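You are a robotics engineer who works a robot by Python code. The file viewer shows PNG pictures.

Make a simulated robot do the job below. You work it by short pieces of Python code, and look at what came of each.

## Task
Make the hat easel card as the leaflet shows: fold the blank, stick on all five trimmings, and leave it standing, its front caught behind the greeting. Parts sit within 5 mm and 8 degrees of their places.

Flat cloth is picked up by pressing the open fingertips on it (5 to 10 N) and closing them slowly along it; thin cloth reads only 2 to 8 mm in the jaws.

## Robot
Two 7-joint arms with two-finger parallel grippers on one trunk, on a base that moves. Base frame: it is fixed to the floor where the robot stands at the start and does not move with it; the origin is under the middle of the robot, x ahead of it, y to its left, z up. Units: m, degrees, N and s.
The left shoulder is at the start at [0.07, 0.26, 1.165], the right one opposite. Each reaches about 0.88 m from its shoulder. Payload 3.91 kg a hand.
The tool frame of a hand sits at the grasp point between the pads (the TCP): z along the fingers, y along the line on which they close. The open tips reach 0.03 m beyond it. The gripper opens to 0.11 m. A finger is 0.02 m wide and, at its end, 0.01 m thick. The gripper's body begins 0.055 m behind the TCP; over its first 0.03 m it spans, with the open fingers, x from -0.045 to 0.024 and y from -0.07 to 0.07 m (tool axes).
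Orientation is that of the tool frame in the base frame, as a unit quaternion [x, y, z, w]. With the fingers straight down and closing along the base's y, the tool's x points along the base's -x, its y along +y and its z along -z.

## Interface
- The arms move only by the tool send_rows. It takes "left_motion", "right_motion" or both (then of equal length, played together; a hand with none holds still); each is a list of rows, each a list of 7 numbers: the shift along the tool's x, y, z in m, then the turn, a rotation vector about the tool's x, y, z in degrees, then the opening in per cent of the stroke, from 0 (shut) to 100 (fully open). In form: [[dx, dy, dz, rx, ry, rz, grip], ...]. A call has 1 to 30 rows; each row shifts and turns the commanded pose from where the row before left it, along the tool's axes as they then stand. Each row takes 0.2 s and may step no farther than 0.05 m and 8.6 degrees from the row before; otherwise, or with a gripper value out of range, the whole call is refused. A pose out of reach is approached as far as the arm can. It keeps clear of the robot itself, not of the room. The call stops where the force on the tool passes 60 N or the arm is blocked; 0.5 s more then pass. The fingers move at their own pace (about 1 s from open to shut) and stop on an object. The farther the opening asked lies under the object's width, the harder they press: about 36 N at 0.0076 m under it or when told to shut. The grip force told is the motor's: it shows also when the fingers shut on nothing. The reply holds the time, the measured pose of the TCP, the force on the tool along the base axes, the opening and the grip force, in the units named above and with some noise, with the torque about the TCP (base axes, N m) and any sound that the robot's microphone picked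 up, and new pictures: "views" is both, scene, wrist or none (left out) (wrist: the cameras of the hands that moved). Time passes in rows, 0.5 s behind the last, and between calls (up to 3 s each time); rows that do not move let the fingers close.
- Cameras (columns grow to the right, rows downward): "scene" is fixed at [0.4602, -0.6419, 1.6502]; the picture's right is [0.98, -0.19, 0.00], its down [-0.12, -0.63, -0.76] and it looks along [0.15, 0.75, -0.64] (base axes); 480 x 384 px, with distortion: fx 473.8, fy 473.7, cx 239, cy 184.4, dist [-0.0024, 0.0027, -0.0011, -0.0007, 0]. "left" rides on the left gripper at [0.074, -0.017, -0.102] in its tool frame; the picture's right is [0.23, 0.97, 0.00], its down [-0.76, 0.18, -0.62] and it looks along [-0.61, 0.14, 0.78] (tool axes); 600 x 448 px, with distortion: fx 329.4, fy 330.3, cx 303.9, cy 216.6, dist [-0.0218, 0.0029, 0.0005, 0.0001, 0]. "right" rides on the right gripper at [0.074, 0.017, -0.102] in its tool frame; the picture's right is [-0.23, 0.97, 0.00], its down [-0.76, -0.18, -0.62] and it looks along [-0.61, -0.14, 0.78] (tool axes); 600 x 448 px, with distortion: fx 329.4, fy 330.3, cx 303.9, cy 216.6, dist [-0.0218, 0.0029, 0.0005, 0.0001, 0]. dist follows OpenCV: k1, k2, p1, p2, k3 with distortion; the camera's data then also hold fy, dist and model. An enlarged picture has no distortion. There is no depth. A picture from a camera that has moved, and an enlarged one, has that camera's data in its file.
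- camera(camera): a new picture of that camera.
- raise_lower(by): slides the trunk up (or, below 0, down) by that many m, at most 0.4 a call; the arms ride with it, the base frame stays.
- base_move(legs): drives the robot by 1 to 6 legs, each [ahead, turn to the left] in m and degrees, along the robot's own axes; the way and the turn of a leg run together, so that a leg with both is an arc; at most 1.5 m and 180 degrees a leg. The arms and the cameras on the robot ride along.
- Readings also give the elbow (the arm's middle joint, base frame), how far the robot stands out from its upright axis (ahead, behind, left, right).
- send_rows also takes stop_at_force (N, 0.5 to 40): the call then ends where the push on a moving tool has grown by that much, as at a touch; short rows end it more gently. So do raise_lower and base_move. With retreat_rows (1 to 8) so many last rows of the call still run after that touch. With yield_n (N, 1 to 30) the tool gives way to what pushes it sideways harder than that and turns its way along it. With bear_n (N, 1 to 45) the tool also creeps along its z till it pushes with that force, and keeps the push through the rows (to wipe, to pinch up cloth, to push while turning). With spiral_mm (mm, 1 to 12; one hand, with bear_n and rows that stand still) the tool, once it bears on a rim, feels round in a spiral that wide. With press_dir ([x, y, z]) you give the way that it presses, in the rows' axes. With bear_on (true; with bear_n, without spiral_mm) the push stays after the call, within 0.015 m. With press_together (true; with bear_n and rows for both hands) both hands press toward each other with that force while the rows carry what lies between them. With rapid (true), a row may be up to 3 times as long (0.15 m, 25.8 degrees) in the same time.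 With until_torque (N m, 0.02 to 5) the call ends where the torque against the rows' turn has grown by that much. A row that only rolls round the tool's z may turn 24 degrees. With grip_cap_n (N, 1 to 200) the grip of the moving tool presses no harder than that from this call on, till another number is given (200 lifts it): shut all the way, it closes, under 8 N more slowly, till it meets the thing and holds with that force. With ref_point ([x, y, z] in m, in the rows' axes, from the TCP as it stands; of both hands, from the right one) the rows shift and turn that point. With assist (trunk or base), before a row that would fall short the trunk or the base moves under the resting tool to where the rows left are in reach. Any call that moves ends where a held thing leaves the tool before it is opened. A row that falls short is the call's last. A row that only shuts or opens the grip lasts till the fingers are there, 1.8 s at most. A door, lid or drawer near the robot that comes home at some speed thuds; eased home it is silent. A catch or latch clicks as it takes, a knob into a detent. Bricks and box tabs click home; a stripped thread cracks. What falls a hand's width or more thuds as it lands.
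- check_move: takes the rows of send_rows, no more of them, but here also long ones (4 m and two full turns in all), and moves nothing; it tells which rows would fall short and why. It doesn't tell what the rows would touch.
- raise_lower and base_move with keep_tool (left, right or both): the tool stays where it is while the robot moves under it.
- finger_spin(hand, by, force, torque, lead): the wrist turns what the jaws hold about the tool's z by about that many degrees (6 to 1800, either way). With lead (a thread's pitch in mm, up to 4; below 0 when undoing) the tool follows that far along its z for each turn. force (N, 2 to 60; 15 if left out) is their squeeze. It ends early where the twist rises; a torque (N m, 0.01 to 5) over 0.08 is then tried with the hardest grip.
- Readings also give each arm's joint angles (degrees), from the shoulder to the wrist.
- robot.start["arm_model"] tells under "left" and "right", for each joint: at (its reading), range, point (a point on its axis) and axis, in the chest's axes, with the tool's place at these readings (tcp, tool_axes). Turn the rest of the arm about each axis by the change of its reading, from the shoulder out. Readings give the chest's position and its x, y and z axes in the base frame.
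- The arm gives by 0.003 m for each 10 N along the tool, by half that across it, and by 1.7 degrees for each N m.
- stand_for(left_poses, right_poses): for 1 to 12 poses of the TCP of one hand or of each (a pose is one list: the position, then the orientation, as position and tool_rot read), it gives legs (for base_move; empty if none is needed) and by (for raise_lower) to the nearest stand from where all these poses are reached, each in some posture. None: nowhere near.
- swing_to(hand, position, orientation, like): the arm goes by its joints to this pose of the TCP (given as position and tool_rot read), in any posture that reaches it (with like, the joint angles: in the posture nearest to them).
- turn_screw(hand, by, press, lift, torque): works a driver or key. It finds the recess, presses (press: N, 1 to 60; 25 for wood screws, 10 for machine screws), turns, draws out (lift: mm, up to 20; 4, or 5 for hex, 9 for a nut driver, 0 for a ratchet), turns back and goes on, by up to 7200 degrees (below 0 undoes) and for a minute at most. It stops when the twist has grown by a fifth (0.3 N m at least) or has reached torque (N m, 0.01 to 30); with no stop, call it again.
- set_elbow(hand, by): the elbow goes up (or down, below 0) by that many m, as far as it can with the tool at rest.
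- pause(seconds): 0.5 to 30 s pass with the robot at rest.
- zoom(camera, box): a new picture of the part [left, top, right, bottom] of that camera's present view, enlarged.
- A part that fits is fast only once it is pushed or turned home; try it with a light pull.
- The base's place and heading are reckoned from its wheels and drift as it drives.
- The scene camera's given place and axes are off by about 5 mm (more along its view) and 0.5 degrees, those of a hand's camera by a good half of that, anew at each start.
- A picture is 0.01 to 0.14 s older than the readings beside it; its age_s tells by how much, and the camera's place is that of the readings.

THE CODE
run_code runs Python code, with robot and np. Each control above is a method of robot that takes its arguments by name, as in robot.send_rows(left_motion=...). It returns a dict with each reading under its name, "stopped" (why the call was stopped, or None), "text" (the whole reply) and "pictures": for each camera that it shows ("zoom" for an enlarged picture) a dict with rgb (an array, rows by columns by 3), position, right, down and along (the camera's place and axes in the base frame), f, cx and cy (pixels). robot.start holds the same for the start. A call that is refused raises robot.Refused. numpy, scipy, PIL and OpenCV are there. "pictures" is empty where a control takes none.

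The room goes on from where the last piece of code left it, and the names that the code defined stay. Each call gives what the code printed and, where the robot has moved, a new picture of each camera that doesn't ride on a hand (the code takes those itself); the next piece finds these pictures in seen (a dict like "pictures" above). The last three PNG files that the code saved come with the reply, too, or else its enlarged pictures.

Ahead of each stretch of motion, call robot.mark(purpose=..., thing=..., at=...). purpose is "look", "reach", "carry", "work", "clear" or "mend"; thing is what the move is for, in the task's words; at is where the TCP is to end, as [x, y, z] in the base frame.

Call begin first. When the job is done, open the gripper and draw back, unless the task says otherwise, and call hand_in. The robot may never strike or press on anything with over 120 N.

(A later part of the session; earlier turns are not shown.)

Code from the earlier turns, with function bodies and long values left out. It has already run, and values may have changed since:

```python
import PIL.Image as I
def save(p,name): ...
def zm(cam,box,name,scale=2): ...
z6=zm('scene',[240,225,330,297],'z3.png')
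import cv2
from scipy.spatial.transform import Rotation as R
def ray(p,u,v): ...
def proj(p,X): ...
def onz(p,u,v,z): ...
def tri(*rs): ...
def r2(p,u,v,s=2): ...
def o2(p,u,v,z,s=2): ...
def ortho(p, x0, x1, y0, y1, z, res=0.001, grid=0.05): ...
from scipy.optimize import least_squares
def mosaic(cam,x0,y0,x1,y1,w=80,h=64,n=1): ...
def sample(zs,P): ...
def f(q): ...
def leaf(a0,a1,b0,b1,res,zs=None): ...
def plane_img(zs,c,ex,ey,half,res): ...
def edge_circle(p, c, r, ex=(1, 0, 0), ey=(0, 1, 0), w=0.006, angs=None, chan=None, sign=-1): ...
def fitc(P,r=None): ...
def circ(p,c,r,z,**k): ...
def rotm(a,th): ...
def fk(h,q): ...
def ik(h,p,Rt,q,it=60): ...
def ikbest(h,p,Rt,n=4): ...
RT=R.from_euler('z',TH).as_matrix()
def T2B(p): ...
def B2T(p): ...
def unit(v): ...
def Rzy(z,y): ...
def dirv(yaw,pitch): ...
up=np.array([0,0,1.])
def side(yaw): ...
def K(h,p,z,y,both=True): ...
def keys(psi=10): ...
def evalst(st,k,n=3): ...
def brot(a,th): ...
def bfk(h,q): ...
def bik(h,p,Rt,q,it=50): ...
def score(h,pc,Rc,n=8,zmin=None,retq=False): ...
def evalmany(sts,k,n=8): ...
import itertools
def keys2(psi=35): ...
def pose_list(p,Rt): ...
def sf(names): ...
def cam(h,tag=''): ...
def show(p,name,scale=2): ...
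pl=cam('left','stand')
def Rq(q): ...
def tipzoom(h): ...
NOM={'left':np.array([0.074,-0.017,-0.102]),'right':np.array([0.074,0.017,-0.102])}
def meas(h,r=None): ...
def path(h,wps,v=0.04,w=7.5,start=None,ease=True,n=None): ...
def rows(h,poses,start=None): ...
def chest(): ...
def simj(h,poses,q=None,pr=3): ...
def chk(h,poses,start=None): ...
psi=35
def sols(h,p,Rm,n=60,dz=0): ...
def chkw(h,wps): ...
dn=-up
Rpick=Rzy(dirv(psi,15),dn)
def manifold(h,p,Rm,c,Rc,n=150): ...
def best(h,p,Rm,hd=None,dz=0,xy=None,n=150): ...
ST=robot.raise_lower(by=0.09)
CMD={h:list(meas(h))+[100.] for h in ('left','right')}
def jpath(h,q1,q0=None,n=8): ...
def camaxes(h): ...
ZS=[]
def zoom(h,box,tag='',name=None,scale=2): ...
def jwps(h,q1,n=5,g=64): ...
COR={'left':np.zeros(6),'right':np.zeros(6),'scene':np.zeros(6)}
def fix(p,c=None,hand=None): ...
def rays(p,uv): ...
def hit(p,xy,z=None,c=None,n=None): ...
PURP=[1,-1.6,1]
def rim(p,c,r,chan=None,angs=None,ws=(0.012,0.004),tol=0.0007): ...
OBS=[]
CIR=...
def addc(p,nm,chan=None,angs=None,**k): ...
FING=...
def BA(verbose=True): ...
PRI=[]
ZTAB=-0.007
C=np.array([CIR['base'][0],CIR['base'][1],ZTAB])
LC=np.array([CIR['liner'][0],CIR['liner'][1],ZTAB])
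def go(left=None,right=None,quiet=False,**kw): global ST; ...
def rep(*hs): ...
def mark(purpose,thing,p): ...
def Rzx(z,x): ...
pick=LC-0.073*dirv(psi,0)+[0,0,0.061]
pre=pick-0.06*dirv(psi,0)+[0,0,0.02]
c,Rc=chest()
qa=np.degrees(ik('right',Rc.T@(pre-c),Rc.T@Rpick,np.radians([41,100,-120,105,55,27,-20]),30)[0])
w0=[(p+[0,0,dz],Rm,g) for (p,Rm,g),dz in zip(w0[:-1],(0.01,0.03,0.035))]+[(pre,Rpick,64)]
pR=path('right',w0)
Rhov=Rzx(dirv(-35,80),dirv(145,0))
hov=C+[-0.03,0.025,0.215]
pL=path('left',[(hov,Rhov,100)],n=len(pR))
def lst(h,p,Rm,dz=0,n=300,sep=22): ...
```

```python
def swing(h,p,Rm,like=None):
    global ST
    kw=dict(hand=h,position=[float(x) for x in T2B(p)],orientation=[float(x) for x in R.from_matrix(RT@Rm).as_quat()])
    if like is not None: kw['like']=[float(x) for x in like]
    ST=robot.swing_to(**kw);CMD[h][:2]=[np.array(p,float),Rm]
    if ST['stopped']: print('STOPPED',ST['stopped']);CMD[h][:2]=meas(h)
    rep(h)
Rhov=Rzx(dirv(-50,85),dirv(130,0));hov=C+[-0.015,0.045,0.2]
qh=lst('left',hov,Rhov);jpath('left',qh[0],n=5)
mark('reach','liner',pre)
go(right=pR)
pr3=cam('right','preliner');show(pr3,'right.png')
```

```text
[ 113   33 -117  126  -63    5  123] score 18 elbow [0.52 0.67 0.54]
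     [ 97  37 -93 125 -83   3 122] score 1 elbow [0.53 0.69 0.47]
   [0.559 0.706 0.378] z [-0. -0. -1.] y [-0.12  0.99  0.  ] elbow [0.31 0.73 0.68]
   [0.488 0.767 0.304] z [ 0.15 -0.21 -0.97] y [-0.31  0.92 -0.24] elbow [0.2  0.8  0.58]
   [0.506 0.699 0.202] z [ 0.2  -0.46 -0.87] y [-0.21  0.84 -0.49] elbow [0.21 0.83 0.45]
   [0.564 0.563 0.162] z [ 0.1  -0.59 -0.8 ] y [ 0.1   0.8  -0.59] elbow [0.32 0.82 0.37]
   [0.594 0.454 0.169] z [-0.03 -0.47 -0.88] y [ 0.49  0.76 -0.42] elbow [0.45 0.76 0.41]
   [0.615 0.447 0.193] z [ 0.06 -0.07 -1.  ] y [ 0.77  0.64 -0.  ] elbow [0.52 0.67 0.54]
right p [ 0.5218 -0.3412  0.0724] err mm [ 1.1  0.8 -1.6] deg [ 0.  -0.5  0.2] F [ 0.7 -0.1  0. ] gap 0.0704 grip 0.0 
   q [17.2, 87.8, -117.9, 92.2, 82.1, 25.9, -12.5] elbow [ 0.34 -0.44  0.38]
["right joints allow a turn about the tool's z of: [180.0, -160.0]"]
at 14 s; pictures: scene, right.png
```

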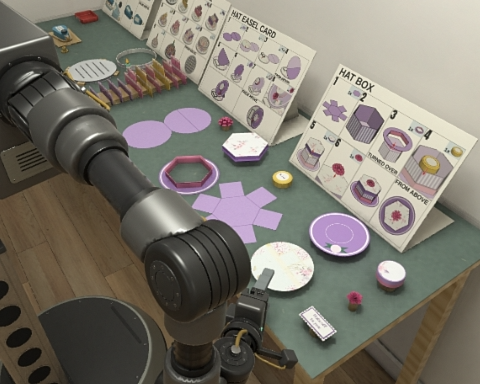

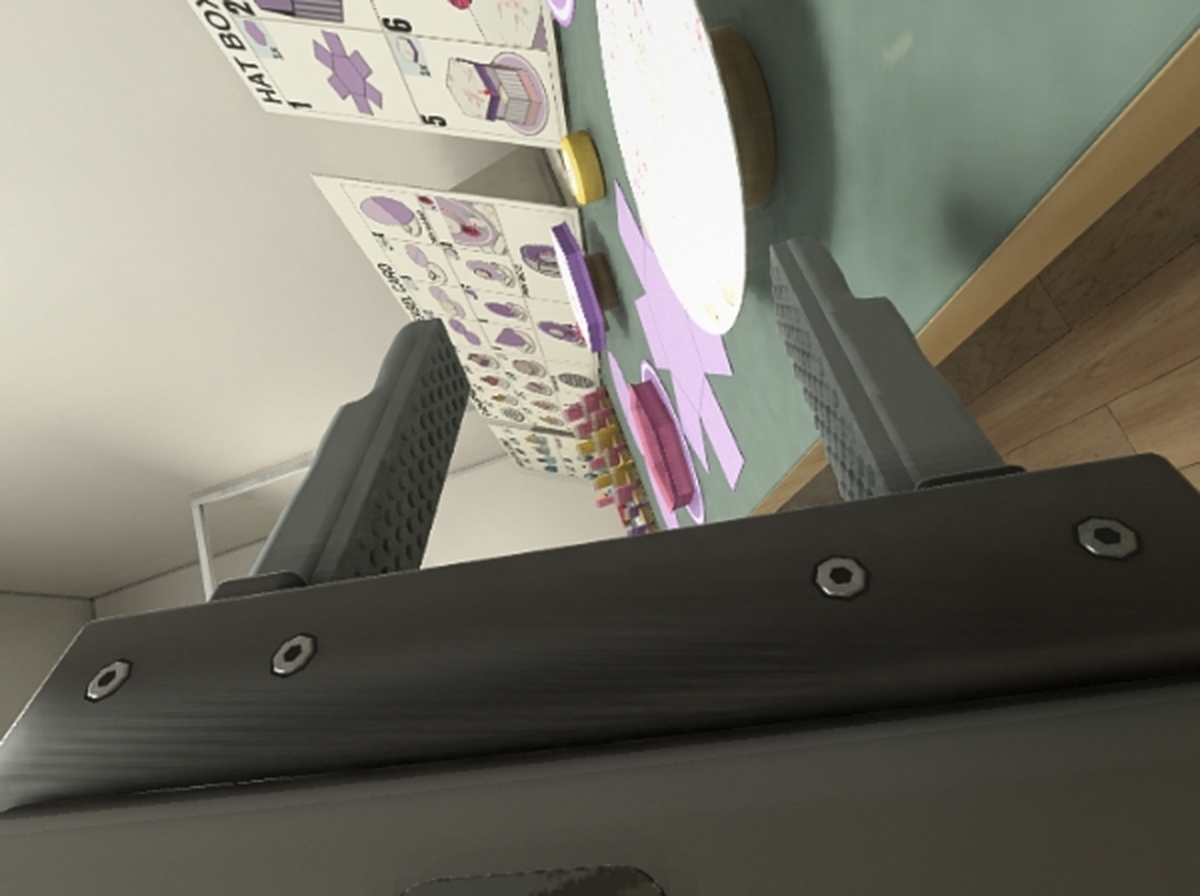

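```python
mark('reach','blank (to press the liner down)',hov)
swing('left',hov,Rhov,qh[0])
pl3=cam('left','hover');show(pl3,'left.png')
zq=zoom('right',[270,0,450,180],'preliner','right.png')
```

```text
left p [0.6148 0.4466 0.1931] err mm [-0.2 -0.6  0.1] deg [ 0.1 -0.   0.2] F [-0.3 -0.2 -0.2] gap 0.11 grip 0.0 
   q [112.8, 33.6, -115.2, 125.5, -65.2, 5.8, 123.2] elbow [0.52 0.67 0.53]
at 19 s; pictures: scene, left.png, right.png
```

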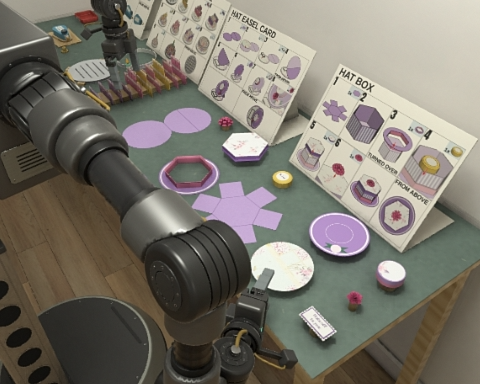

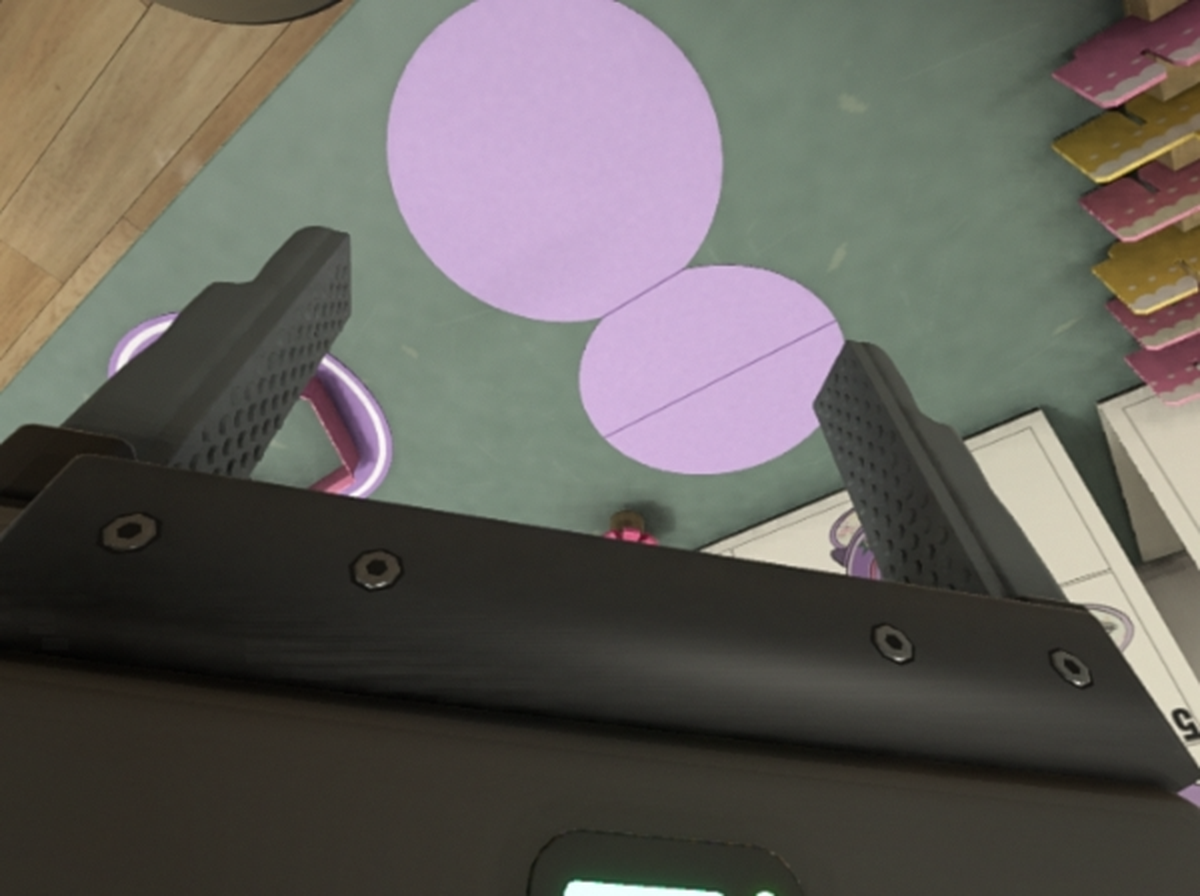

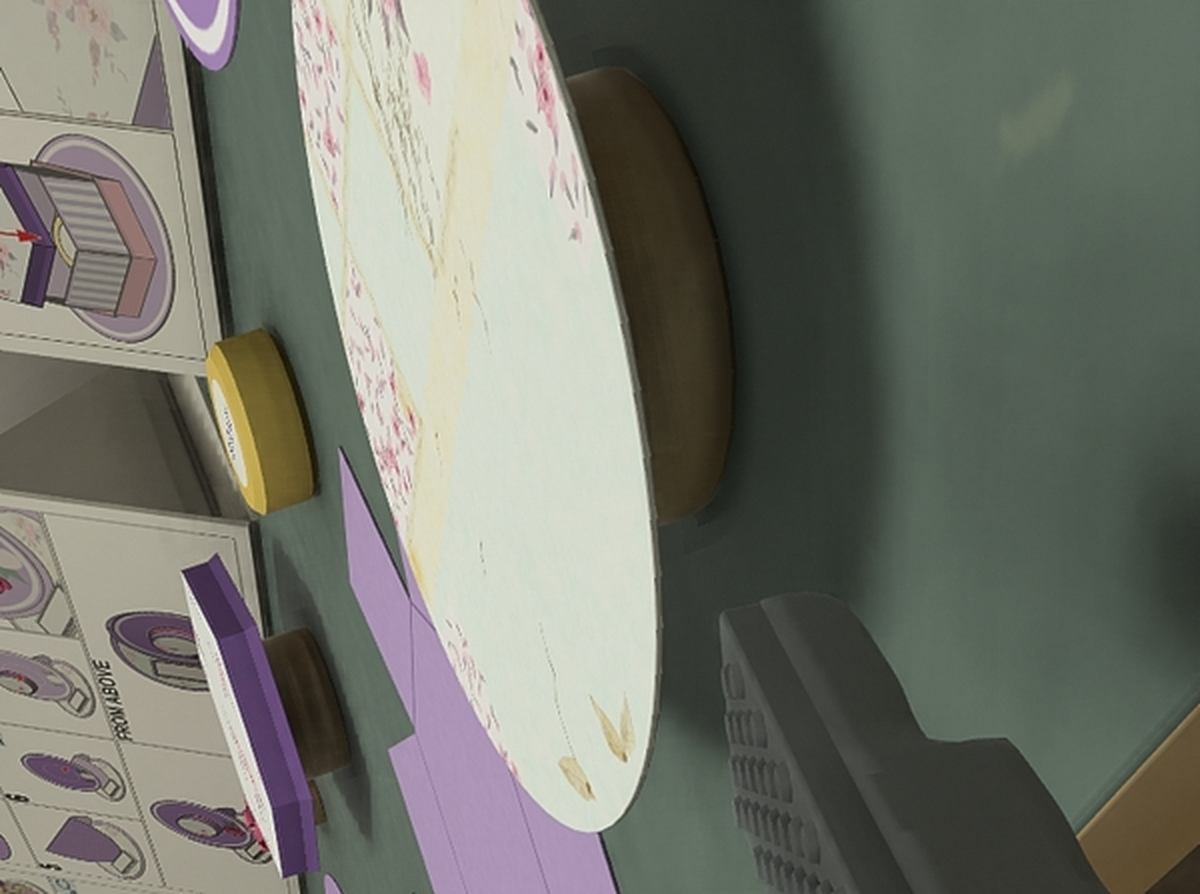

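```python
zb=zoom('left',[185,0,425,240],'hover')
addc(zb,'base',PURP);addc(zb,'front',PURP)
# liner rim in the grazing view: contour of the bright face
def contour_pts(p,mask,seed):
    n,lab=cv2.connectedComponents(mask.astype('uint8'));m=(lab==lab[seed[1],seed[0]]).astype('uint8')
    cs,_=cv2.findContours(m,cv2.RETR_EXTERNAL,cv2.CHAIN_APPROX_NONE);c=max(cs,key=len)[:,0].astype(float)
    H,W=m.shape;return c[(c[:,0]>2)&(c[:,0]<W-3)&(c[:,1]>2)&(c[:,1]<H-3)]
cpts=contour_pts(zq,zq['rgb'][...,1]>165,(270,250))
P=hit(fix(zq),rays(zq,cpts),CIR['liner'][2]);print(fitc(P))
for z in (0.021,0.023,0.025,0.027,0.029): print(z,fitc(hit(fix(zq),rays(zq,cpts),z)))
for z in (-0.007,-0.004):print('post',fitc(np.array([o2(fix(zq),u,v,z) for u,v in [(625,69),(660,102),(697,178),(723,272),(735,370),(729,455),(712,503)]])))
```

```text
left hover base 94 [0.6292 0.401  0.0759] 0.09
left hover front 93 [0.7732 0.3976 0.0759] 0.09
(array([ 0.6205, -0.2795,  0.0638]), np.float64(0.2753436182408031))
0.021 (array([ 0.6258, -0.2729,  0.0662]), np.float64(0.28723660172362553))
0.023 (array([ 0.6211, -0.2787,  0.0641]), np.float64(0.2767907225414423))
0.025 (array([ 0.6165, -0.2845,  0.062 ]), np.float64(0.267527870446458))
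0.027 (array([ 0.6118, -0.2903,  0.0599]), np.float64(0.2592753345355726))
0.029 (array([ 0.6071, -0.2961,  0.0578]), np.float64(0.2505001616942316))
post (array([ 0.6266, -0.2724,  0.0298]), np.float64(0.05867647354796182))
post (array([ 0.6217, -0.2785,  0.0288]), np.float64(0.05687234718491571))
at 19 s; pictures: 147_zoom.png
```

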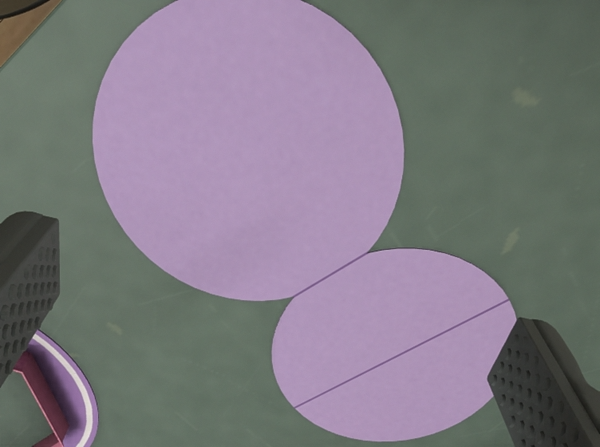

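```python
def subpix(p,pts,chan,half=3):
    g=cv2.GaussianBlur((p['rgb']@np.array(chan,float)).astype('float32'),(0,0),0.8);gx=cv2.Sobel(g,cv2.CV_32F,1,0);gy=cv2.Sobel(g,cv2.CV_32F,0,1);out=[]
    from scipy.ndimage import map_coordinates as mc
    t=np.arange(-half,half+.01,0.1)
    for u,v in pts:
        n=np.array([gx[int(v),int(u)],gy[int(v),int(u)]]);n=n/(np.linalg.norm(n)+1e-9)
        pr_=mc(g,[v+t*n[1],u+t*n[0]],order=3,prefilter=False);k=np.gradient(pr_).argmax();out.append([u+t[k]*n[0],v+t[k]*n[1]])
    return np.array(out)
cp=subpix(zq,cpts[::8],[0,1,0]);OBS.append((zq,'liner',rays(zq,cp)))
import inspect
def BA():
    names=list(CIR);pics=[]
    for p,_,_ in OBS:
        key=tuple(np.round(p['position'],4))
        if p.get('hand','scene')!='scene' and key not in pics:pics.append(key)
    def un(x):
        cor={h:x[6*i:6*i+6] for i,h in enumerate(('left','right','scene'))};g=x[18:21];cs=x[21:21+4*len(names)].reshape(-1,4);nu=x[21+4*len(names):].reshape(-1,6)
        return cor,g,cs,nu
    def f(x):
        cor,g,cs,nu=un(x);res=[]
        for p,nm,xy in OBS:
            h=p.get('hand','scene');c=cor[h].copy()
            if h!='scene': c+=nu[pics.index(tuple(np.round(p['position'],4)))]
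            cc=cs[names.index(nm)];P=hit(fix(p,c),xy,cc[2])
            res.append((np.linalg.norm(P[:,:2]-cc[:2],axis=1)-cc[3])/(0.0004 if p.get('dist') is not None or p.get('tag')=='preliner' else 0.0002)/np.sqrt(len(xy)/8))
        for z,h,sy,sx,uv in FING:
            Rn=camaxes(h)@R.from_rotvec(cor[h][3:]).as_matrix();o=NOM[h]+camaxes(h)@cor[h][:3]
            X=Rn.T@(np.array([sx*g[0],sy*g[1],g[2]])-o);res.append((X[:2]/X[2]-rays(z,[uv])[0,:2])*z['f']/(4 if sx>0 else 8))
        for h in ('left','right'): res+=[cor[h][:3]/0.003,cor[h][3:]/0.005]
        res+=[cor['scene'][:3]/0.01,cor['scene'][3:]/0.012,(g-[0.01,0.0555,0.03])/[0.0005,0.001,0.0005],(nu/[.0006,.0006,.0006,.002,.002,.002]).ravel()]
        b,fr=cs[0],cs[1]
        res.append(np.array([(b[2]-fr[2])/1e-4,(b[3]-fr[3])/1e-4,(cs[2,2]-b[2]-0.03)/2e-3,(cs[3,2]-cs[2,2])/1e-3]+[(cs[names.index(n),j]-v)/s for n,j,v,s in PRI]))
        return np.concatenate(res)
    x0=np.r_[COR['left'],COR['right'],COR['scene'],0.01,0.0555,0.03,np.array([CIR[n] for n in names]).ravel(),np.zeros(6*len(pics))]
    s=least_squares(f,x0,x_scale=0.001);cor,g,cs,nu=un(s.x);sd=un(np.sqrt(np.diag(np.linalg.inv(s.jac.T@s.jac))))
    for h in cor:COR[h]=cor[h];print(h,(cor[h][:3]*1000).round(1),np.degrees(cor[h][3:]).round(2))
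    for i,n in enumerate(names):CIR[n]=list(cs[i]);print(n,cs[i],'+-',(sd[2][i]*1000).round(1))
    print('finger',g,'cost',round(2*s.cost,1))
    for p,nm,xy in OBS:
        cc=np.array(CIR[nm]);P=hit(fix(p),xy,cc[2]);q,e=fitc(P);print('  ',p.get('hand','scene'),p.get('tag',''),nm,((q-cc[[0,1,3]])*1000).round(1),round(e,2))
BA()
```

```text
left [ 0.3  1.9 -0.2] [0.19 0.15 0.15]
right [-2.4  2.5  2.2] [0.09 0.7  0.75]
scene [-2.4 -2.8 11.2] [-0.06  0.09  0.34]
base [ 0.629   0.4023 -0.0063  0.0753] +- [0.7 0.6 0.9 0.1]
front [ 0.7719  0.3991 -0.0063  0.0753] +- [0.7 0.6 0.9 0.1]
liner [ 0.6299 -0.26    0.019   0.0684] +- [0.7 0.8 0.7 0.2]
brim [ 0.7987 -0.261   0.0192  0.0696] +- [0.8 0.8 0.8 0.2]
finger [0.01   0.0565 0.0302] cost 1107.5
   scene  base [ 0.  -0.  -0.1] 0.12
   scene  front [-0.  0. -0.] 0.15
   left high base [0.5 1.  0.1] 0.05
   left high front [0.7 1.  0.1] 0.07
   scene  liner [ 0.1 -0.   0.2] 0.03
   right stand liner [-1.5 -3.1  0.1] 0.1
   right high liner [ 1.  -1.9  0.4] 0.04
   scene  brim [-0.1  0.   0. ] 0.1
   right stand brim [-1.2 -3.5  0.2] 0.24
   right high brim [ 2.2 -2.2  0.3] 0.23
   left hover base [-0.1 -1.   0.3] 0.08
   left hover front [ 0.4 -1.1  0.2] 0.09
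   right preliner liner [ -4.7 -10.6  -3.9] 0.66
at 19 s; pictures: none, as the robot has not moved
```

```python
COR['right']=np.r_[np.array([-0.3,2.3,2.7])/1000,np.radians([0.04,0.12,-0.04])]
def circ3(c,n,r,N=120):
    n=unit(n);a=unit(np.cross(n,[0,1,0.1]));b=np.cross(n,a);t=np.linspace(0,2*np.pi,N);return np.array(c)+r*(np.cos(t)[:,None]*a+np.sin(t)[:,None]*b)
def fit3(views,c0,n0,r,free_n=True,fs=1.0):
    """views: list of (fixed picture, pixel points). Fit a circle in space by pixel distance."""
    n0=unit(n0);a=unit(np.cross(n0,[0.1,1,0.1]));b=np.cross(n0,a)
    def f(x):
        n=n0+(x[3]*a+x[4]*b if free_n else 0);X=circ3(x[:3],n,r,721);res=[]
        for p,pts in views:
            uv=proj(p,X);d=np.linalg.norm(pts[:,None]-uv[None,:-1],axis=2);k=d.argmin(1);t=uv[k+1]-uv[k];t/=np.linalg.norm(t,axis=1)[:,None]+1e-12;e=pts-uv[k]
            res.append(t[:,0]*e[:,1]-t[:,1]*e[:,0])
        return np.concatenate(res+[x[3:]*1e-3])
    s=least_squares(f,np.r_[c0,0,0],x_scale=[.001]*3+[.01]*2,loss='soft_l1',f_scale=fs);n=unit(n0+(s.x[3]*a+s.x[4]*b if free_n else 0))
    return s.x[:3],n,np.round([np.median(np.abs(s.fun)),np.abs(s.fun).max()],2)
fq=fix(zq)
print(fit3([(fq,cp)],[0.63,-0.266,0.02],up,0.0684));print(fit3([(fq,cp)],[0.63,-0.266,0.02],up,0.0684,False))
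def overlay(p,curves,name,scale=2,pts=None):
    im=cv2.resize(np.asarray(p['rgb']).astype('uint8'),None,fx=scale,fy=scale,interpolation=cv2.INTER_CUBIC);cols=[(255,0,0),(0,0,255),(255,255,0),(0,255,255),(255,128,0),(0,255,0)]
    for i,X in enumerate(curves):
        uv=(proj(p,X)+.5)*scale-.5
        for u in uv:
            if abs(u[0])<5000 and abs(u[1])<5000: cv2.circle(im,(int(round(u[0])),int(round(u[1]))),1,cols[i%6],-1)
    if pts is not None:
        for u in (np.array(pts)+.5)*scale-.5: cv2.circle(im,(int(round(u[0])),int(round(u[1]))),1,(0,255,0),-1)
    I.fromarray(im).save(name)
overlay(fq,[circ3([0.6296,-0.2657,0.0233],up,0.0685),circ3([0.6296,-0.2657,-0.007],up,0.03)],'right.png',pts=cp)
print(meas('right')[1].T@(B2T(zq['position'])-meas('right')[0]))
```

```text
(array([ 0.6295, -0.2687,  0.0196]), array([-0.0012,  0.0028,  1.    ]), array([ 0.14, 56.04]))
(array([ 0.6299, -0.2678,  0.0193]), array([0., 0., 1.]), array([ 0.25, 55.28]))
[ 0.073   0.0155 -0.1029]
at 19 s; pictures: right.png
```

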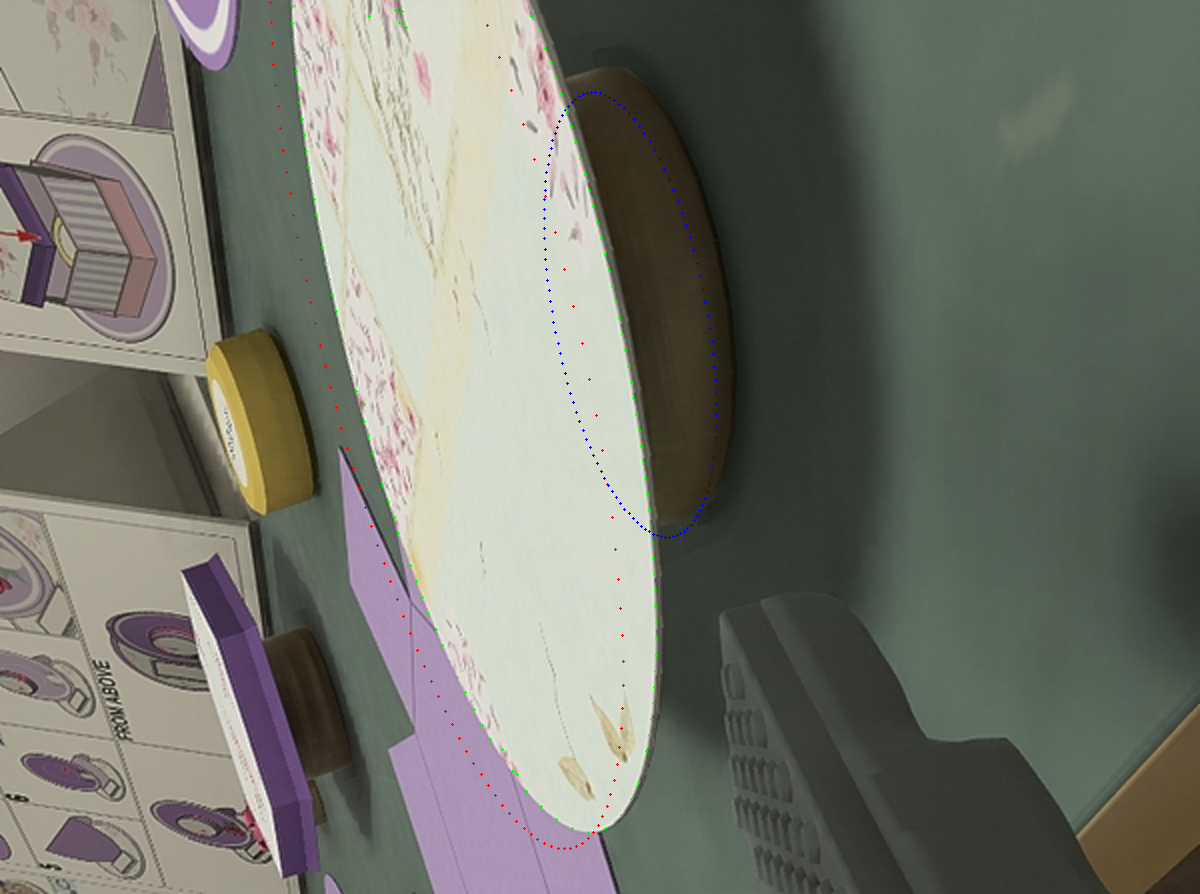

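```python
def pixdist(p,pts,X):
    uv=proj(p,X);return np.linalg.norm(pts[:,None]-uv[None],axis=2).min(1)
k_=pixdist(fq,cp,circ3([0.6299,-0.2678,0.0193],up,0.0684,3000))<1.5
OBS[-1]=(zq,'liner',rays(zq,cp[k_]));BA()
for h,p in (('left',pl3),('right',pr3)):
    f=fix(p,np.zeros(6));Rt=np.stack([f['right'],f['down'],f['along']],1)@camaxes(h).T;print(h,f['position']-Rt@NOM[h]-CMD[h][0],np.degrees(R.from_matrix(Rt@CMD[h][1].T).as_rotvec()))
```

```text
left [ 0.7  1.9 -0.1] [0.13 0.03 0.13]
right [0.1 1.9 3.5] [-0.06 -0.02 -0.02]
scene [ 1.3 -2.2 -0.6] [-0.13  0.1   0.34]
base [ 0.6299  0.401  -0.0074  0.0758] +- [0.7 0.6 0.9 0.1]
front [ 0.7738  0.3976 -0.0074  0.0758] +- [0.7 0.6 0.9 0.1]
liner [ 0.6303 -0.2673  0.0198  0.069 ] +- [0.6 0.8 0.7 0.2]
brim [ 0.8003 -0.2681  0.0196  0.0701] +- [0.8 0.9 0.8 0.2]
finger [0.0099 0.0562 0.03  ] cost 56.5
   scene  base [-0.  0. -0.] 0.13
   scene  front [0. 0. 0.] 0.15
   left high base [ 0.4  0.8 -0.1] 0.04
   left high front [ 0.3  0.8 -0.1] 0.06
   scene  liner [ 0. -0. -0.] 0.03
   right stand liner [-1.2  0.3 -0.1] 0.08
   right high liner [ 1.5 -0.2  0.1] 0.01
   scene  brim [-0.  0.  0.] 0.09
   right stand brim [-1.5  0.2 -0.1] 0.14
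   right high brim [ 1.9 -0.2  0.1] 0.02
   left hover base [-0.5 -0.6  0.1] 0.07
   left hover front [-0.5 -0.6  0.1] 0.1
   right preliner liner [-0.3 -0.9 -0.3] 0.13
left [-0.0008 -0.0023  0.0005] [0.0747 0.0412 0.073 ]
right [-0.      0.0013 -0.    ] [-0.0296 -0.455   0.2616]
at 19 s; pictures: none, as the robot has not moved
```

```python
ZB=CIR['base'][2];ZTAB=ZB-0.0012
C=np.array([CIR['base'][0],CIR['base'][1],ZB]);LC=np.array([0.6300,-0.268,0.0194])
Rpick=Rzy(dirv(psi,16),dn)
piv=LC+0.031*dirv(psi,0);pick=piv-(0.078+0.03)*dirv(psi,16)
mark('reach','liner',pick)
pR=path('right',[(pick-0.035*dirv(psi,0)+[0,0,0.002],Rpick,60),(pick,Rpick,60)],v=0.015)
print(len(pR),chk('right',pR))
go(right=pR)
p_=cam('right','atliner');zq2=zoom('right',[200,0,440,240],'atliner','right.png')
```

```text
6 every row is in reach
right p [ 0.5701 -0.3093  0.048 ] err mm [-0.3  0.5 -1.2] deg [ 0.2 -0.2  0.2] F [ 1.3 -0.2  0.3] gap 0.0656 grip 0.0 
   q [23.5, 85.8, -113.6, 95.3, 68.6, 22.7, -17.3] elbow [ 0.35 -0.43  0.36]
["right joints allow a turn about the tool's z of: [190.0, -150.0]"]
at 21 s; pictures: scene, right.png
```

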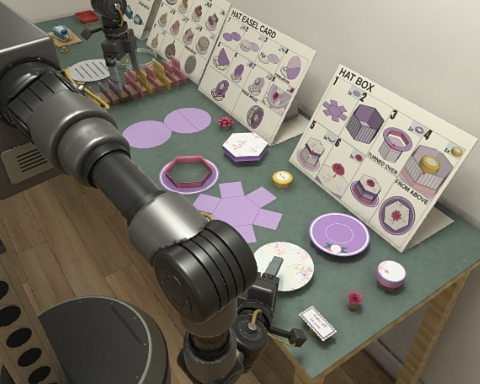

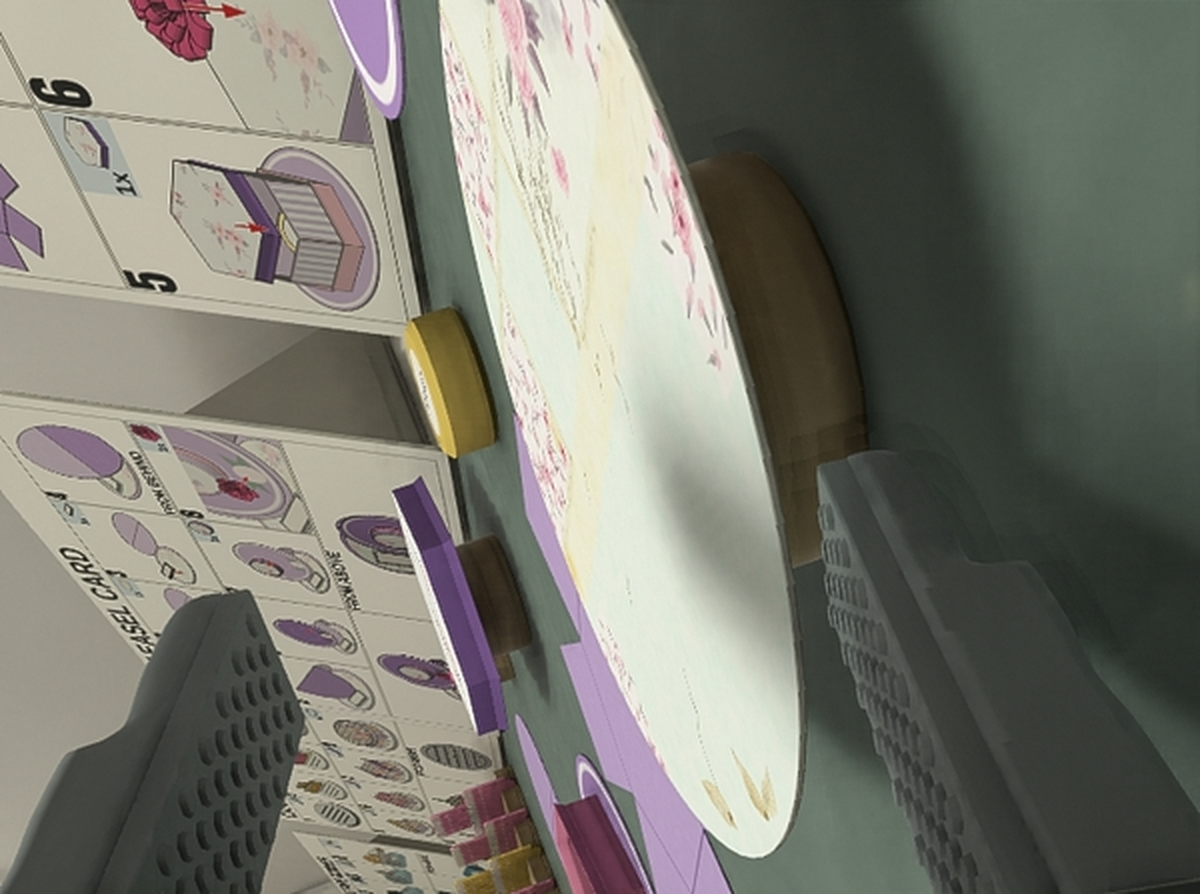

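```python
mark('reach','liner',pick)
go(right=[(pick,Rpick,45),(pick,Rpick,30),(pick+[0,0,0.001],Rpick,15),(pick+[0,0,0.002],Rpick,0),(pick+[0,0,0.003],Rpick,0),(pick+[0,0,0.003],Rpick,0)])
lift=pick+[0.005,0.005,0.06]
mark('carry','liner',lift)
go(right=path('right',[(lift,Rpick,0)],v=0.02))
p_=cam('right','linerheld');show(p_,'right.png')
zs_=zoom('scene',[225,190,345,286],'linerheld','z1.png')
```

```text
right p [ 0.5694 -0.3095  0.0522] err mm [-0.9  0.2  0. ] deg [ 0.2 -0.2  0.1] F [-0.4  0.5  0.3] gap 0.0 grip 35.6 
   q [23.6, 86.4, -113.4, 95.9, 68.3, 22.8, -17.4] elbow [ 0.35 -0.44  0.36]
["right joints allow a turn about the tool's z of: [190.0, -150.0]"]
right p [ 0.5744 -0.3038  0.1098] err mm [-1.   0.9  0.6] deg [ 0.2 -0.2  0.1] F [0.5 0.1 0.7] gap 0.0 grip 35.3 
   q [26.0, 95.9, -109.1, 107.2, 59.5, 23.6, -20.7] elbow [ 0.33 -0.44  0.42]
["right joints allow a turn about the tool's z of: [190.0, -150.0]"]
at 24 s; pictures: scene, right.png, z1.png
```

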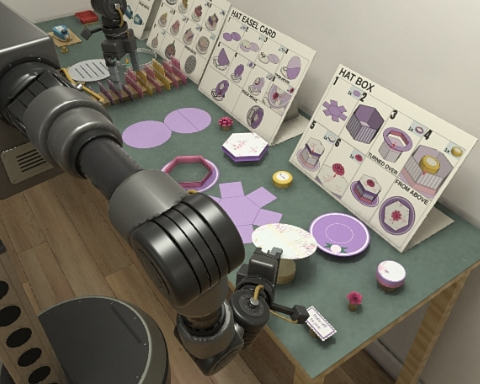

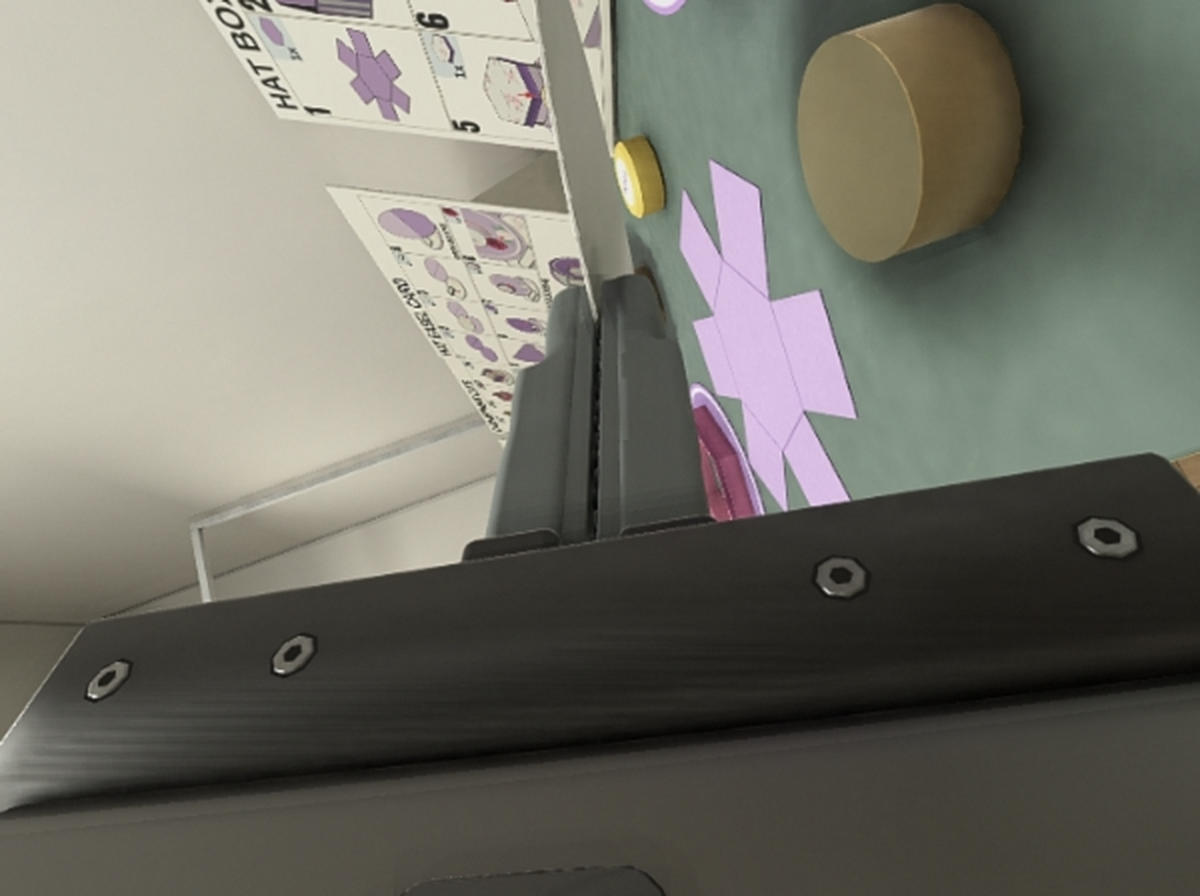

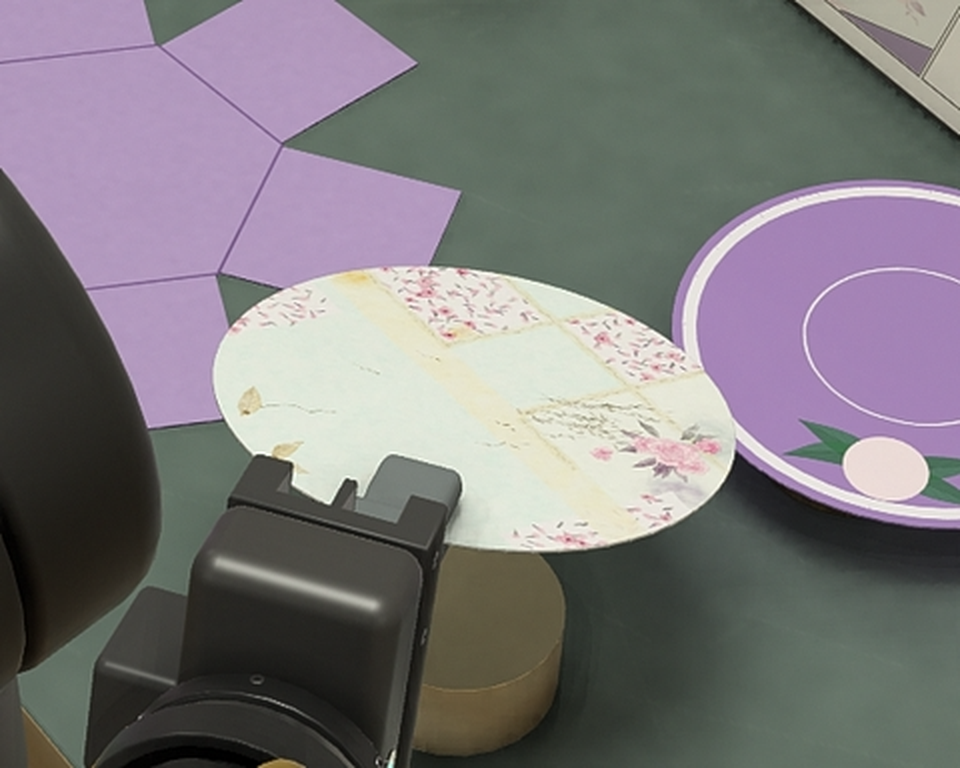

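```python
f6=fix(z6);lc=np.array(CIR['liner'][:3])
def ang(v): return np.degrees(np.arctan2(v[1],v[0]))
for nm,uv,lf in (('leaf1',(155,462),(205,365)),('leaf2',(203,547),(178,487)),('leaf3',(207,577),(168,520)),('flower',(562,678),(401,851))):
    v=o2(f6,*uv,lc[2])-lc;w=np.array([lf[0]-528,501-lf[1]]);print(nm,round(ang(v),1),round(ang(w),1),round(np.linalg.norm(v)*1000,1),round(np.linalg.norm(w)*0.1784,1))
cardyaw=ang(np.array(CIR['front'][:2])-CIR['base'][:2]);print('card yaw',cardyaw)
# liner in the hand
zs_=ZS[-1];fs_=fix(zs_);p0,R0=CMD['right'][:2]
cg=p0+R0@[0,0,0.03+0.069-0.02]
P,u=edge_circle(fs_,cg,0.069,R0[:,2],R0[:,0],w=0.012,angs=np.r_[-140:140:3])
cf,nf,e=fit3([(fs_,u)],cg,R0[:,1],0.069);print(R0.T@(cf-p0),R0.T@nf,e)
cf,nf,e=fit3([(fs_,u)],cg,R0[:,1],0.069,False);print(R0.T@(cf-p0),e)
P=hit(fs_,rays(fs_,u),c=p0,n=R0[:,1]);Pl=(P-p0)@R0;print(fitc(Pl[:,[0,2]]))
I.fromarray(np.hstack([plane_img([f6],lc,[1,0,0],[0,1,0],(.08,.08),0.00025),leaf(0.2972-0.0359,0.2972+0.0359,0.0379-0.0359,0.0379+0.0359,0.0359*2/640)[:640,:640]])).save('a.png')
```

```text
leaf1 153.7 157.2 60.6 62.5
leaf2 176.4 177.7 59.4 62.5
leaf3 -177.5 -177.0 63.2 64.3
flower -108.6 -109.9 65.7 66.4
card yaw -1.3759693510639157
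[-0.001  -0.0016  0.0791] [-0.0011  1.      0.004 ] [ 0.19 12.5 ]
[-0.0008 -0.0025  0.0778] [ 0.2  12.31]
(array([-0.0015,  0.0819,  0.0694]), np.float64(0.1724770168526693))
at 24 s; pictures: a.png
```

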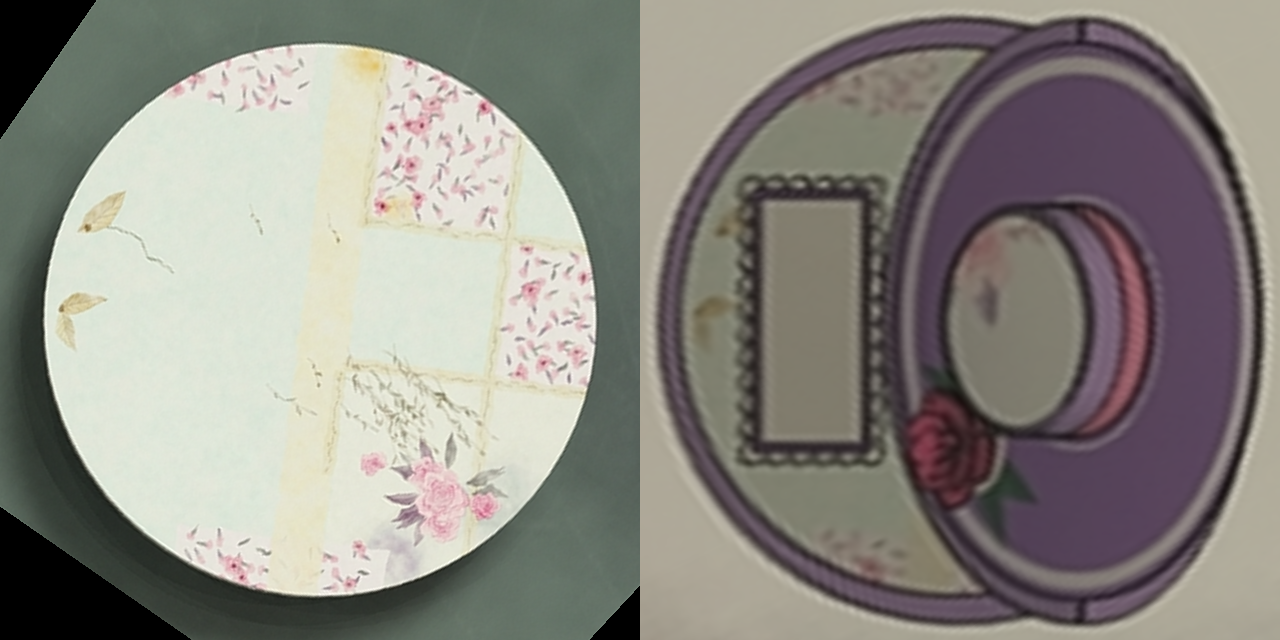

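```python
psi2=34;DL=0.080;RL=0.069
def lpose(th,h=0.0,d=(0,0)):
    Rm=Rzy(dirv(psi2,th),dn);far=C+RL*dirv(psi2,0)+[d[0],d[1],0.0004+h];return far-Rm@[-0.001,0,RL+DL],Rm
ph,Rh=lpose(22,0.012)
relp=C-0.069*dirv(psi2,0)+[0,0,0.024]+(0.019-0.03)*dirv(psi2,50)+0.015*dirv(psi2,-40);Rrel=Rzy(dirv(psi2,50),dn)
print('hover');qs=lst('right',ph,Rh);print('rel');lst('right',relp,Rrel)
for ex,yw in ((0.62,50),(0.66,35),(0.66,50)):
    w=[(np.array([ex,-0.15,0.14]),Rzy(dirv(yw,20),dn),0),(np.array([ex,0.1,0.14]),Rzy(dirv(yw,22),dn),0),(ph+[0.01,-0.03,0.04],Rh,0),(ph,Rh,0)]
    pp=path('right',w);print(ex,yw,len(pp),chk('right',pp+[(relp,Rrel,0)])[:200])
jpath('right',qs[0],n=8)
```

```text
hover
     [   9   -5  -80  105   63  -41 -107] score 18 elbow [0.35 0.01 0.05]
     [  60  -12 -110  104  -71 -100   77] score 11 elbow [0.59 0.08 0.23]
     [  67  -12 -119  107  -46  -97   64] score 11 elbow [0.61 0.08 0.26]
     [ -10  -14  -58  107   41  -33 -119] score 9 elbow [0.24 0.04 0.06]
     [  72  -14 -127  108  -24  -96   51] score 9 elbow [0.62 0.09 0.29]
rel
     [ 37  -3 -95 104  46 -89 -62] score 20 elbow [0.52 0.01 0.12]
     [ 36  -1 -89 105  22 -89 -45] score 18 elbow [ 0.51 -0.    0.11]
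     [ 32  -6 -66 102 -63 -90  16] score 17 elbow [0.5  0.03 0.11]
     [ 34  -1 -82 106  -3 -89 -28] score 16 elbow [ 0.51 -0.    0.11]
     [  39   -6 -100  101   68  -90  -79] score 16 elbow [0.52 0.03 0.13]
0.62 50 21 right hand would fall short: row 22 (row 22: the arm would meet the robot's body; short by 0.026 m and 28.0 degrees; another posture of the arm reaches the last pose; with assist the robot looks for a
0.66 35 21 right hand would fall short: row 22 (row 22: the arm would meet the robot's body; short by 0.023 m and 24.0 degrees; another posture of the arm reaches the last pose; with assist the robot looks for a
0.66 50 21 right hand would fall short: row 22 (row 22: the arm would meet the robot's body; short by 0.025 m and 27.0 degrees; another posture of the arm reaches the last pose; with assist the robot looks for a
   [ 0.575 -0.304  0.11 ] z [ 0.79  0.55 -0.27] y [-0.23 -0.16 -0.96] elbow [ 0.33 -0.44  0.42]
   [ 0.608 -0.233  0.06 ] z [ 0.8   0.56 -0.21] y [-0.14 -0.17 -0.98] elbow [ 0.36 -0.43  0.35]
   [ 0.629 -0.151  0.021] z [ 0.82  0.55 -0.16] y [-0.08 -0.17 -0.98] elbow [ 0.39 -0.4   0.27]
   [ 0.639 -0.064 -0.007] z [ 0.84  0.52 -0.14] y [-0.05 -0.17 -0.98] elbow [ 0.4  -0.36  0.2 ]
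   [ 0.64   0.026 -0.022] z [ 0.86  0.49 -0.14] y [-0.06 -0.18 -0.98] elbow [ 0.41 -0.3   0.14]
   [ 0.632  0.116 -0.023] z [ 0.87  0.47 -0.17] y [-0.1  -0.18 -0.98] elbow [ 0.41 -0.23  0.1 ]
   [ 0.617  0.203 -0.009] z [ 0.86  0.46 -0.23] y [-0.16 -0.19 -0.97] elbow [ 0.39 -0.15  0.06]
   [0.597 0.286 0.018] z [ 0.83  0.47 -0.3 ] y [-0.23 -0.2  -0.95] elbow [ 0.38 -0.07  0.05]
   [0.573 0.362 0.061] z [ 0.77  0.52 -0.37] y [-0.31 -0.21 -0.93] elbow [0.35 0.01 0.05]
at 24 s; pictures: scene
```

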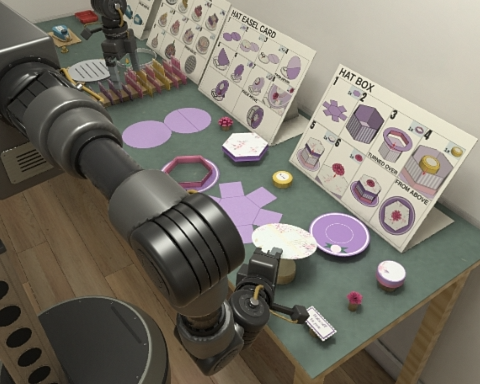

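```python
def relpose(th,yaw=psi2,back=0.0):
    Rm=Rzy(dirv(yaw,th),dn);return C-(0.069+back)*dirv(psi2,0)+[0,0,0.024]+(0.019-0.03)*dirv(yaw,th)+0.015*dirv(yaw,th-90),Rm
for thc in (22,35,45,55):
  for th0 in (22,32,42):
    ph,Rh=lpose(th0,0.012)
    w=[(np.array([0.63,-0.15,0.19]),Rzy(dirv(45,thc),dn),0),(np.array([0.64,0.1,0.19]),Rzy(dirv(50,thc),dn),0),(ph+[0.01,-0.03,0.03],Rzy(dirv(psi2+5,(thc+th0)/2),dn),0),(ph,Rh,0)]
    w+=[relpose(t)+(0,) for t in (38,44,50)]+[relpose(50,back=0.03)+(0,)]
    print(thc,th0,chkw('right',w)[:130])
```

```text
22 22 right hand would fall short: row 2, 4, 5, 6, 7, 8 (row 2: joint 4 at its end (1 is at the shoulder); short by 0.094 m and 2.0 degr
22 32 right hand would fall short: row 2, 3, 4, 5, 6, 7, 8 (row 2: joint 4 at its end (1 is at the shoulder); short by 0.094 m and 2.0 d
22 42 right hand would fall short: row 2, 3, 4, 5, 6, 7, 8 (row 2: joint 4 at its end (1 is at the shoulder); short by 0.094 m and 2.0 d
35 22 right hand would fall short: row 2, 3, 4, 5 (row 2: joint 4 at its end (1 is at the shoulder); short by 0.157 m and 4.0 degrees; a
35 32 right hand would fall short: row 2, 3, 4, 5, 6, 7, 8 (row 2: joint 4 at its end (1 is at the shoulder); short by 0.157 m and 4.0 d
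35 42 right hand would fall short: row 2, 3, 4, 5, 6 (row 2: joint 4 at its end (1 is at the shoulder); short by 0.157 m and 4.0 degrees
45 22 right hand would fall short: row 2, 3, 4, 5, 6, 7, 8 (row 2: joint 4 at its end (1 is at the shoulder); short by 0.162 m and 4.0 d
45 32 right hand would fall short: row 2, 3, 4, 5, 6, 7, 8 (row 2: joint 4 at its end (1 is at the shoulder); short by 0.162 m and 4.0 d
45 42 right hand would fall short: row 2, 3, 4, 5, 6, 7, 8 (row 2: joint 4 at its end (1 is at the shoulder); short by 0.162 m and 4.0 d
55 22 right hand would fall short: row 2, 3, 4, 5, 6, 7, 8 (row 2: joint 4 at its end (1 is at the shoulder); short by 0.136 m and 3.0 d
55 32 right hand would fall short: row 2, 3, 4, 5, 6, 7, 8 (row 2: joint 4 at its end (1 is at the shoulder); short by 0.136 m and 3.0 d
55 42 right hand would fall short: row 2, 3, 4, 5, 6, 7, 8 (row 2: joint 4 at its end (1 is at the shoulder); short by 0.136 m and 3.0 d
at 24 s; pictures: scene
```

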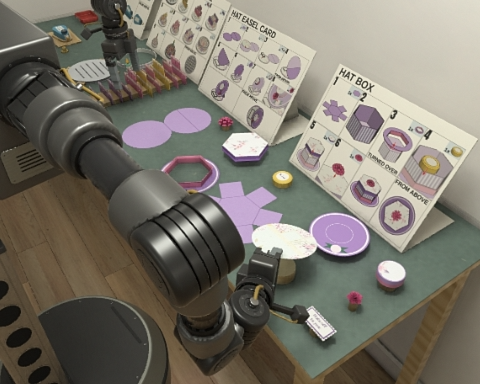

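```python
good=[]
for ex,thc,yw,th0 in itertools.product((0.70,0.76),(25,40),(35,65,90),(22,34)):
    ph,Rh=lpose(th0,0.012);zc=0.08+0.149*np.sin(np.radians(thc))
    w=[(np.array([ex-0.02,-0.17,zc]),Rzy(dirv((yw+35)/2,thc),dn),0),(np.array([ex,0.0,zc]),Rzy(dirv(yw,thc),dn),0),(np.array([ex-0.04,0.18,zc]),Rzy(dirv(yw,thc),dn),0),(ph+[0.02,-0.04,0.03],Rzy(dirv((yw+2*psi2)/3,(thc+th0)/2),dn),0),(ph,Rh,0)]
    w+=[relpose(t)+(0,) for t in (38,44,50)]+[relpose(50,back=0.03)+(0,)]
    print(ex,thc,yw,th0,chkw('right',w)[23:130])
```

```text
0.7 25 35 22 hort: row 6, 7, 8, 9 (row 6: the arm would meet the robot's body; short by 0.026 m and 16.0 degrees; anothe
0.7 25 35 34 hort: row 4, 5, 6, 7, 8, 9 (row 4: the arm would meet the robot's body; short by 0.039 m and 1.0 degrees; a
0.7 25 65 22 hort: row 6, 7, 8, 9 (row 6: the arm would meet the robot's body; short by 0.019 m and 12.0 degrees; anothe
0.7 25 65 34 
0.7 25 90 22 hort: row 6, 7, 8, 9 (row 6: the arm would meet the robot's body; short by 0.007 m and 4.0 degrees; another
0.7 25 90 34 
0.7 40 35 22 hort: row 4, 5, 6 (row 4: joint 2, 5 at its end (1 is at the shoulder); short by 0.09 m and 5.0 degrees; an
0.7 40 35 34 hort: row 4, 5, 6 (row 4: joint 2, 5 at its end (1 is at the shoulder); short by 0.011 m and 1.0 degrees; a
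0.7 40 65 22 hort: row 6, 7, 8, 9 (row 6: the arm would meet the robot's body; short by 0.007 m and 4.0 degrees; another
0.7 40 65 34 hort: row 5, 6 (row 5: joint 2, 5 at its end (1 is at the shoulder); short by 0.021 m and 4.0 degrees; anot
0.7 40 90 22 hort: row 6, 7, 8, 9 (row 6: the arm would meet the robot's body; short by 0.005 m and 3.0 degrees; another
0.7 40 90 34 
0.76 25 35 22 hort: row 6, 7, 8, 9 (row 6: the arm would meet the robot's body; short by 0.013 m and 8.0 degrees; another
0.76 25 35 34 hort: row 4, 5, 6, 7, 8, 9 (row 4: the arm would meet the robot's body; short by 0.029 m and 1.0 degrees; a
0.76 25 65 22 hort: row 6, 7, 8, 9 (row 6: the arm would meet the robot's body; short by 0.004 m and 3.0 degrees; another
0.76 25 65 34 
0.76 25 90 22 hort: row 6, 7, 8, 9 (row 6: the arm would meet the robot's body; short by 0.016 m and 10.0 degrees; anothe
0.76 25 90 34 
0.76 40 35 22 hort: row 4, 5, 6 (row 4: joint 2, 5 at its end (1 is at the shoulder); short by 0.063 m and 3.0 degrees; a
0.76 40 35 34 hort: row 4, 5, 6 (row 4: joint 2, 5 at its end (1 is at the shoulder); short by 0.009 m and 0.0 degrees; a
0.76 40 65 22 
0.76 40 65 34 hort: row 5, 6 (row 5: joint 2, 5 at its end (1 is at the shoulder); short by 0.021 m and 4.0 degrees; anot
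0.76 40 90 22 hort: row 6, 7, 8, 9 (row 6: the arm would meet the robot's body; short by 0.013 m and 8.0 degrees; another
0.76 40 90 34
at 24 s; pictures: scene
```

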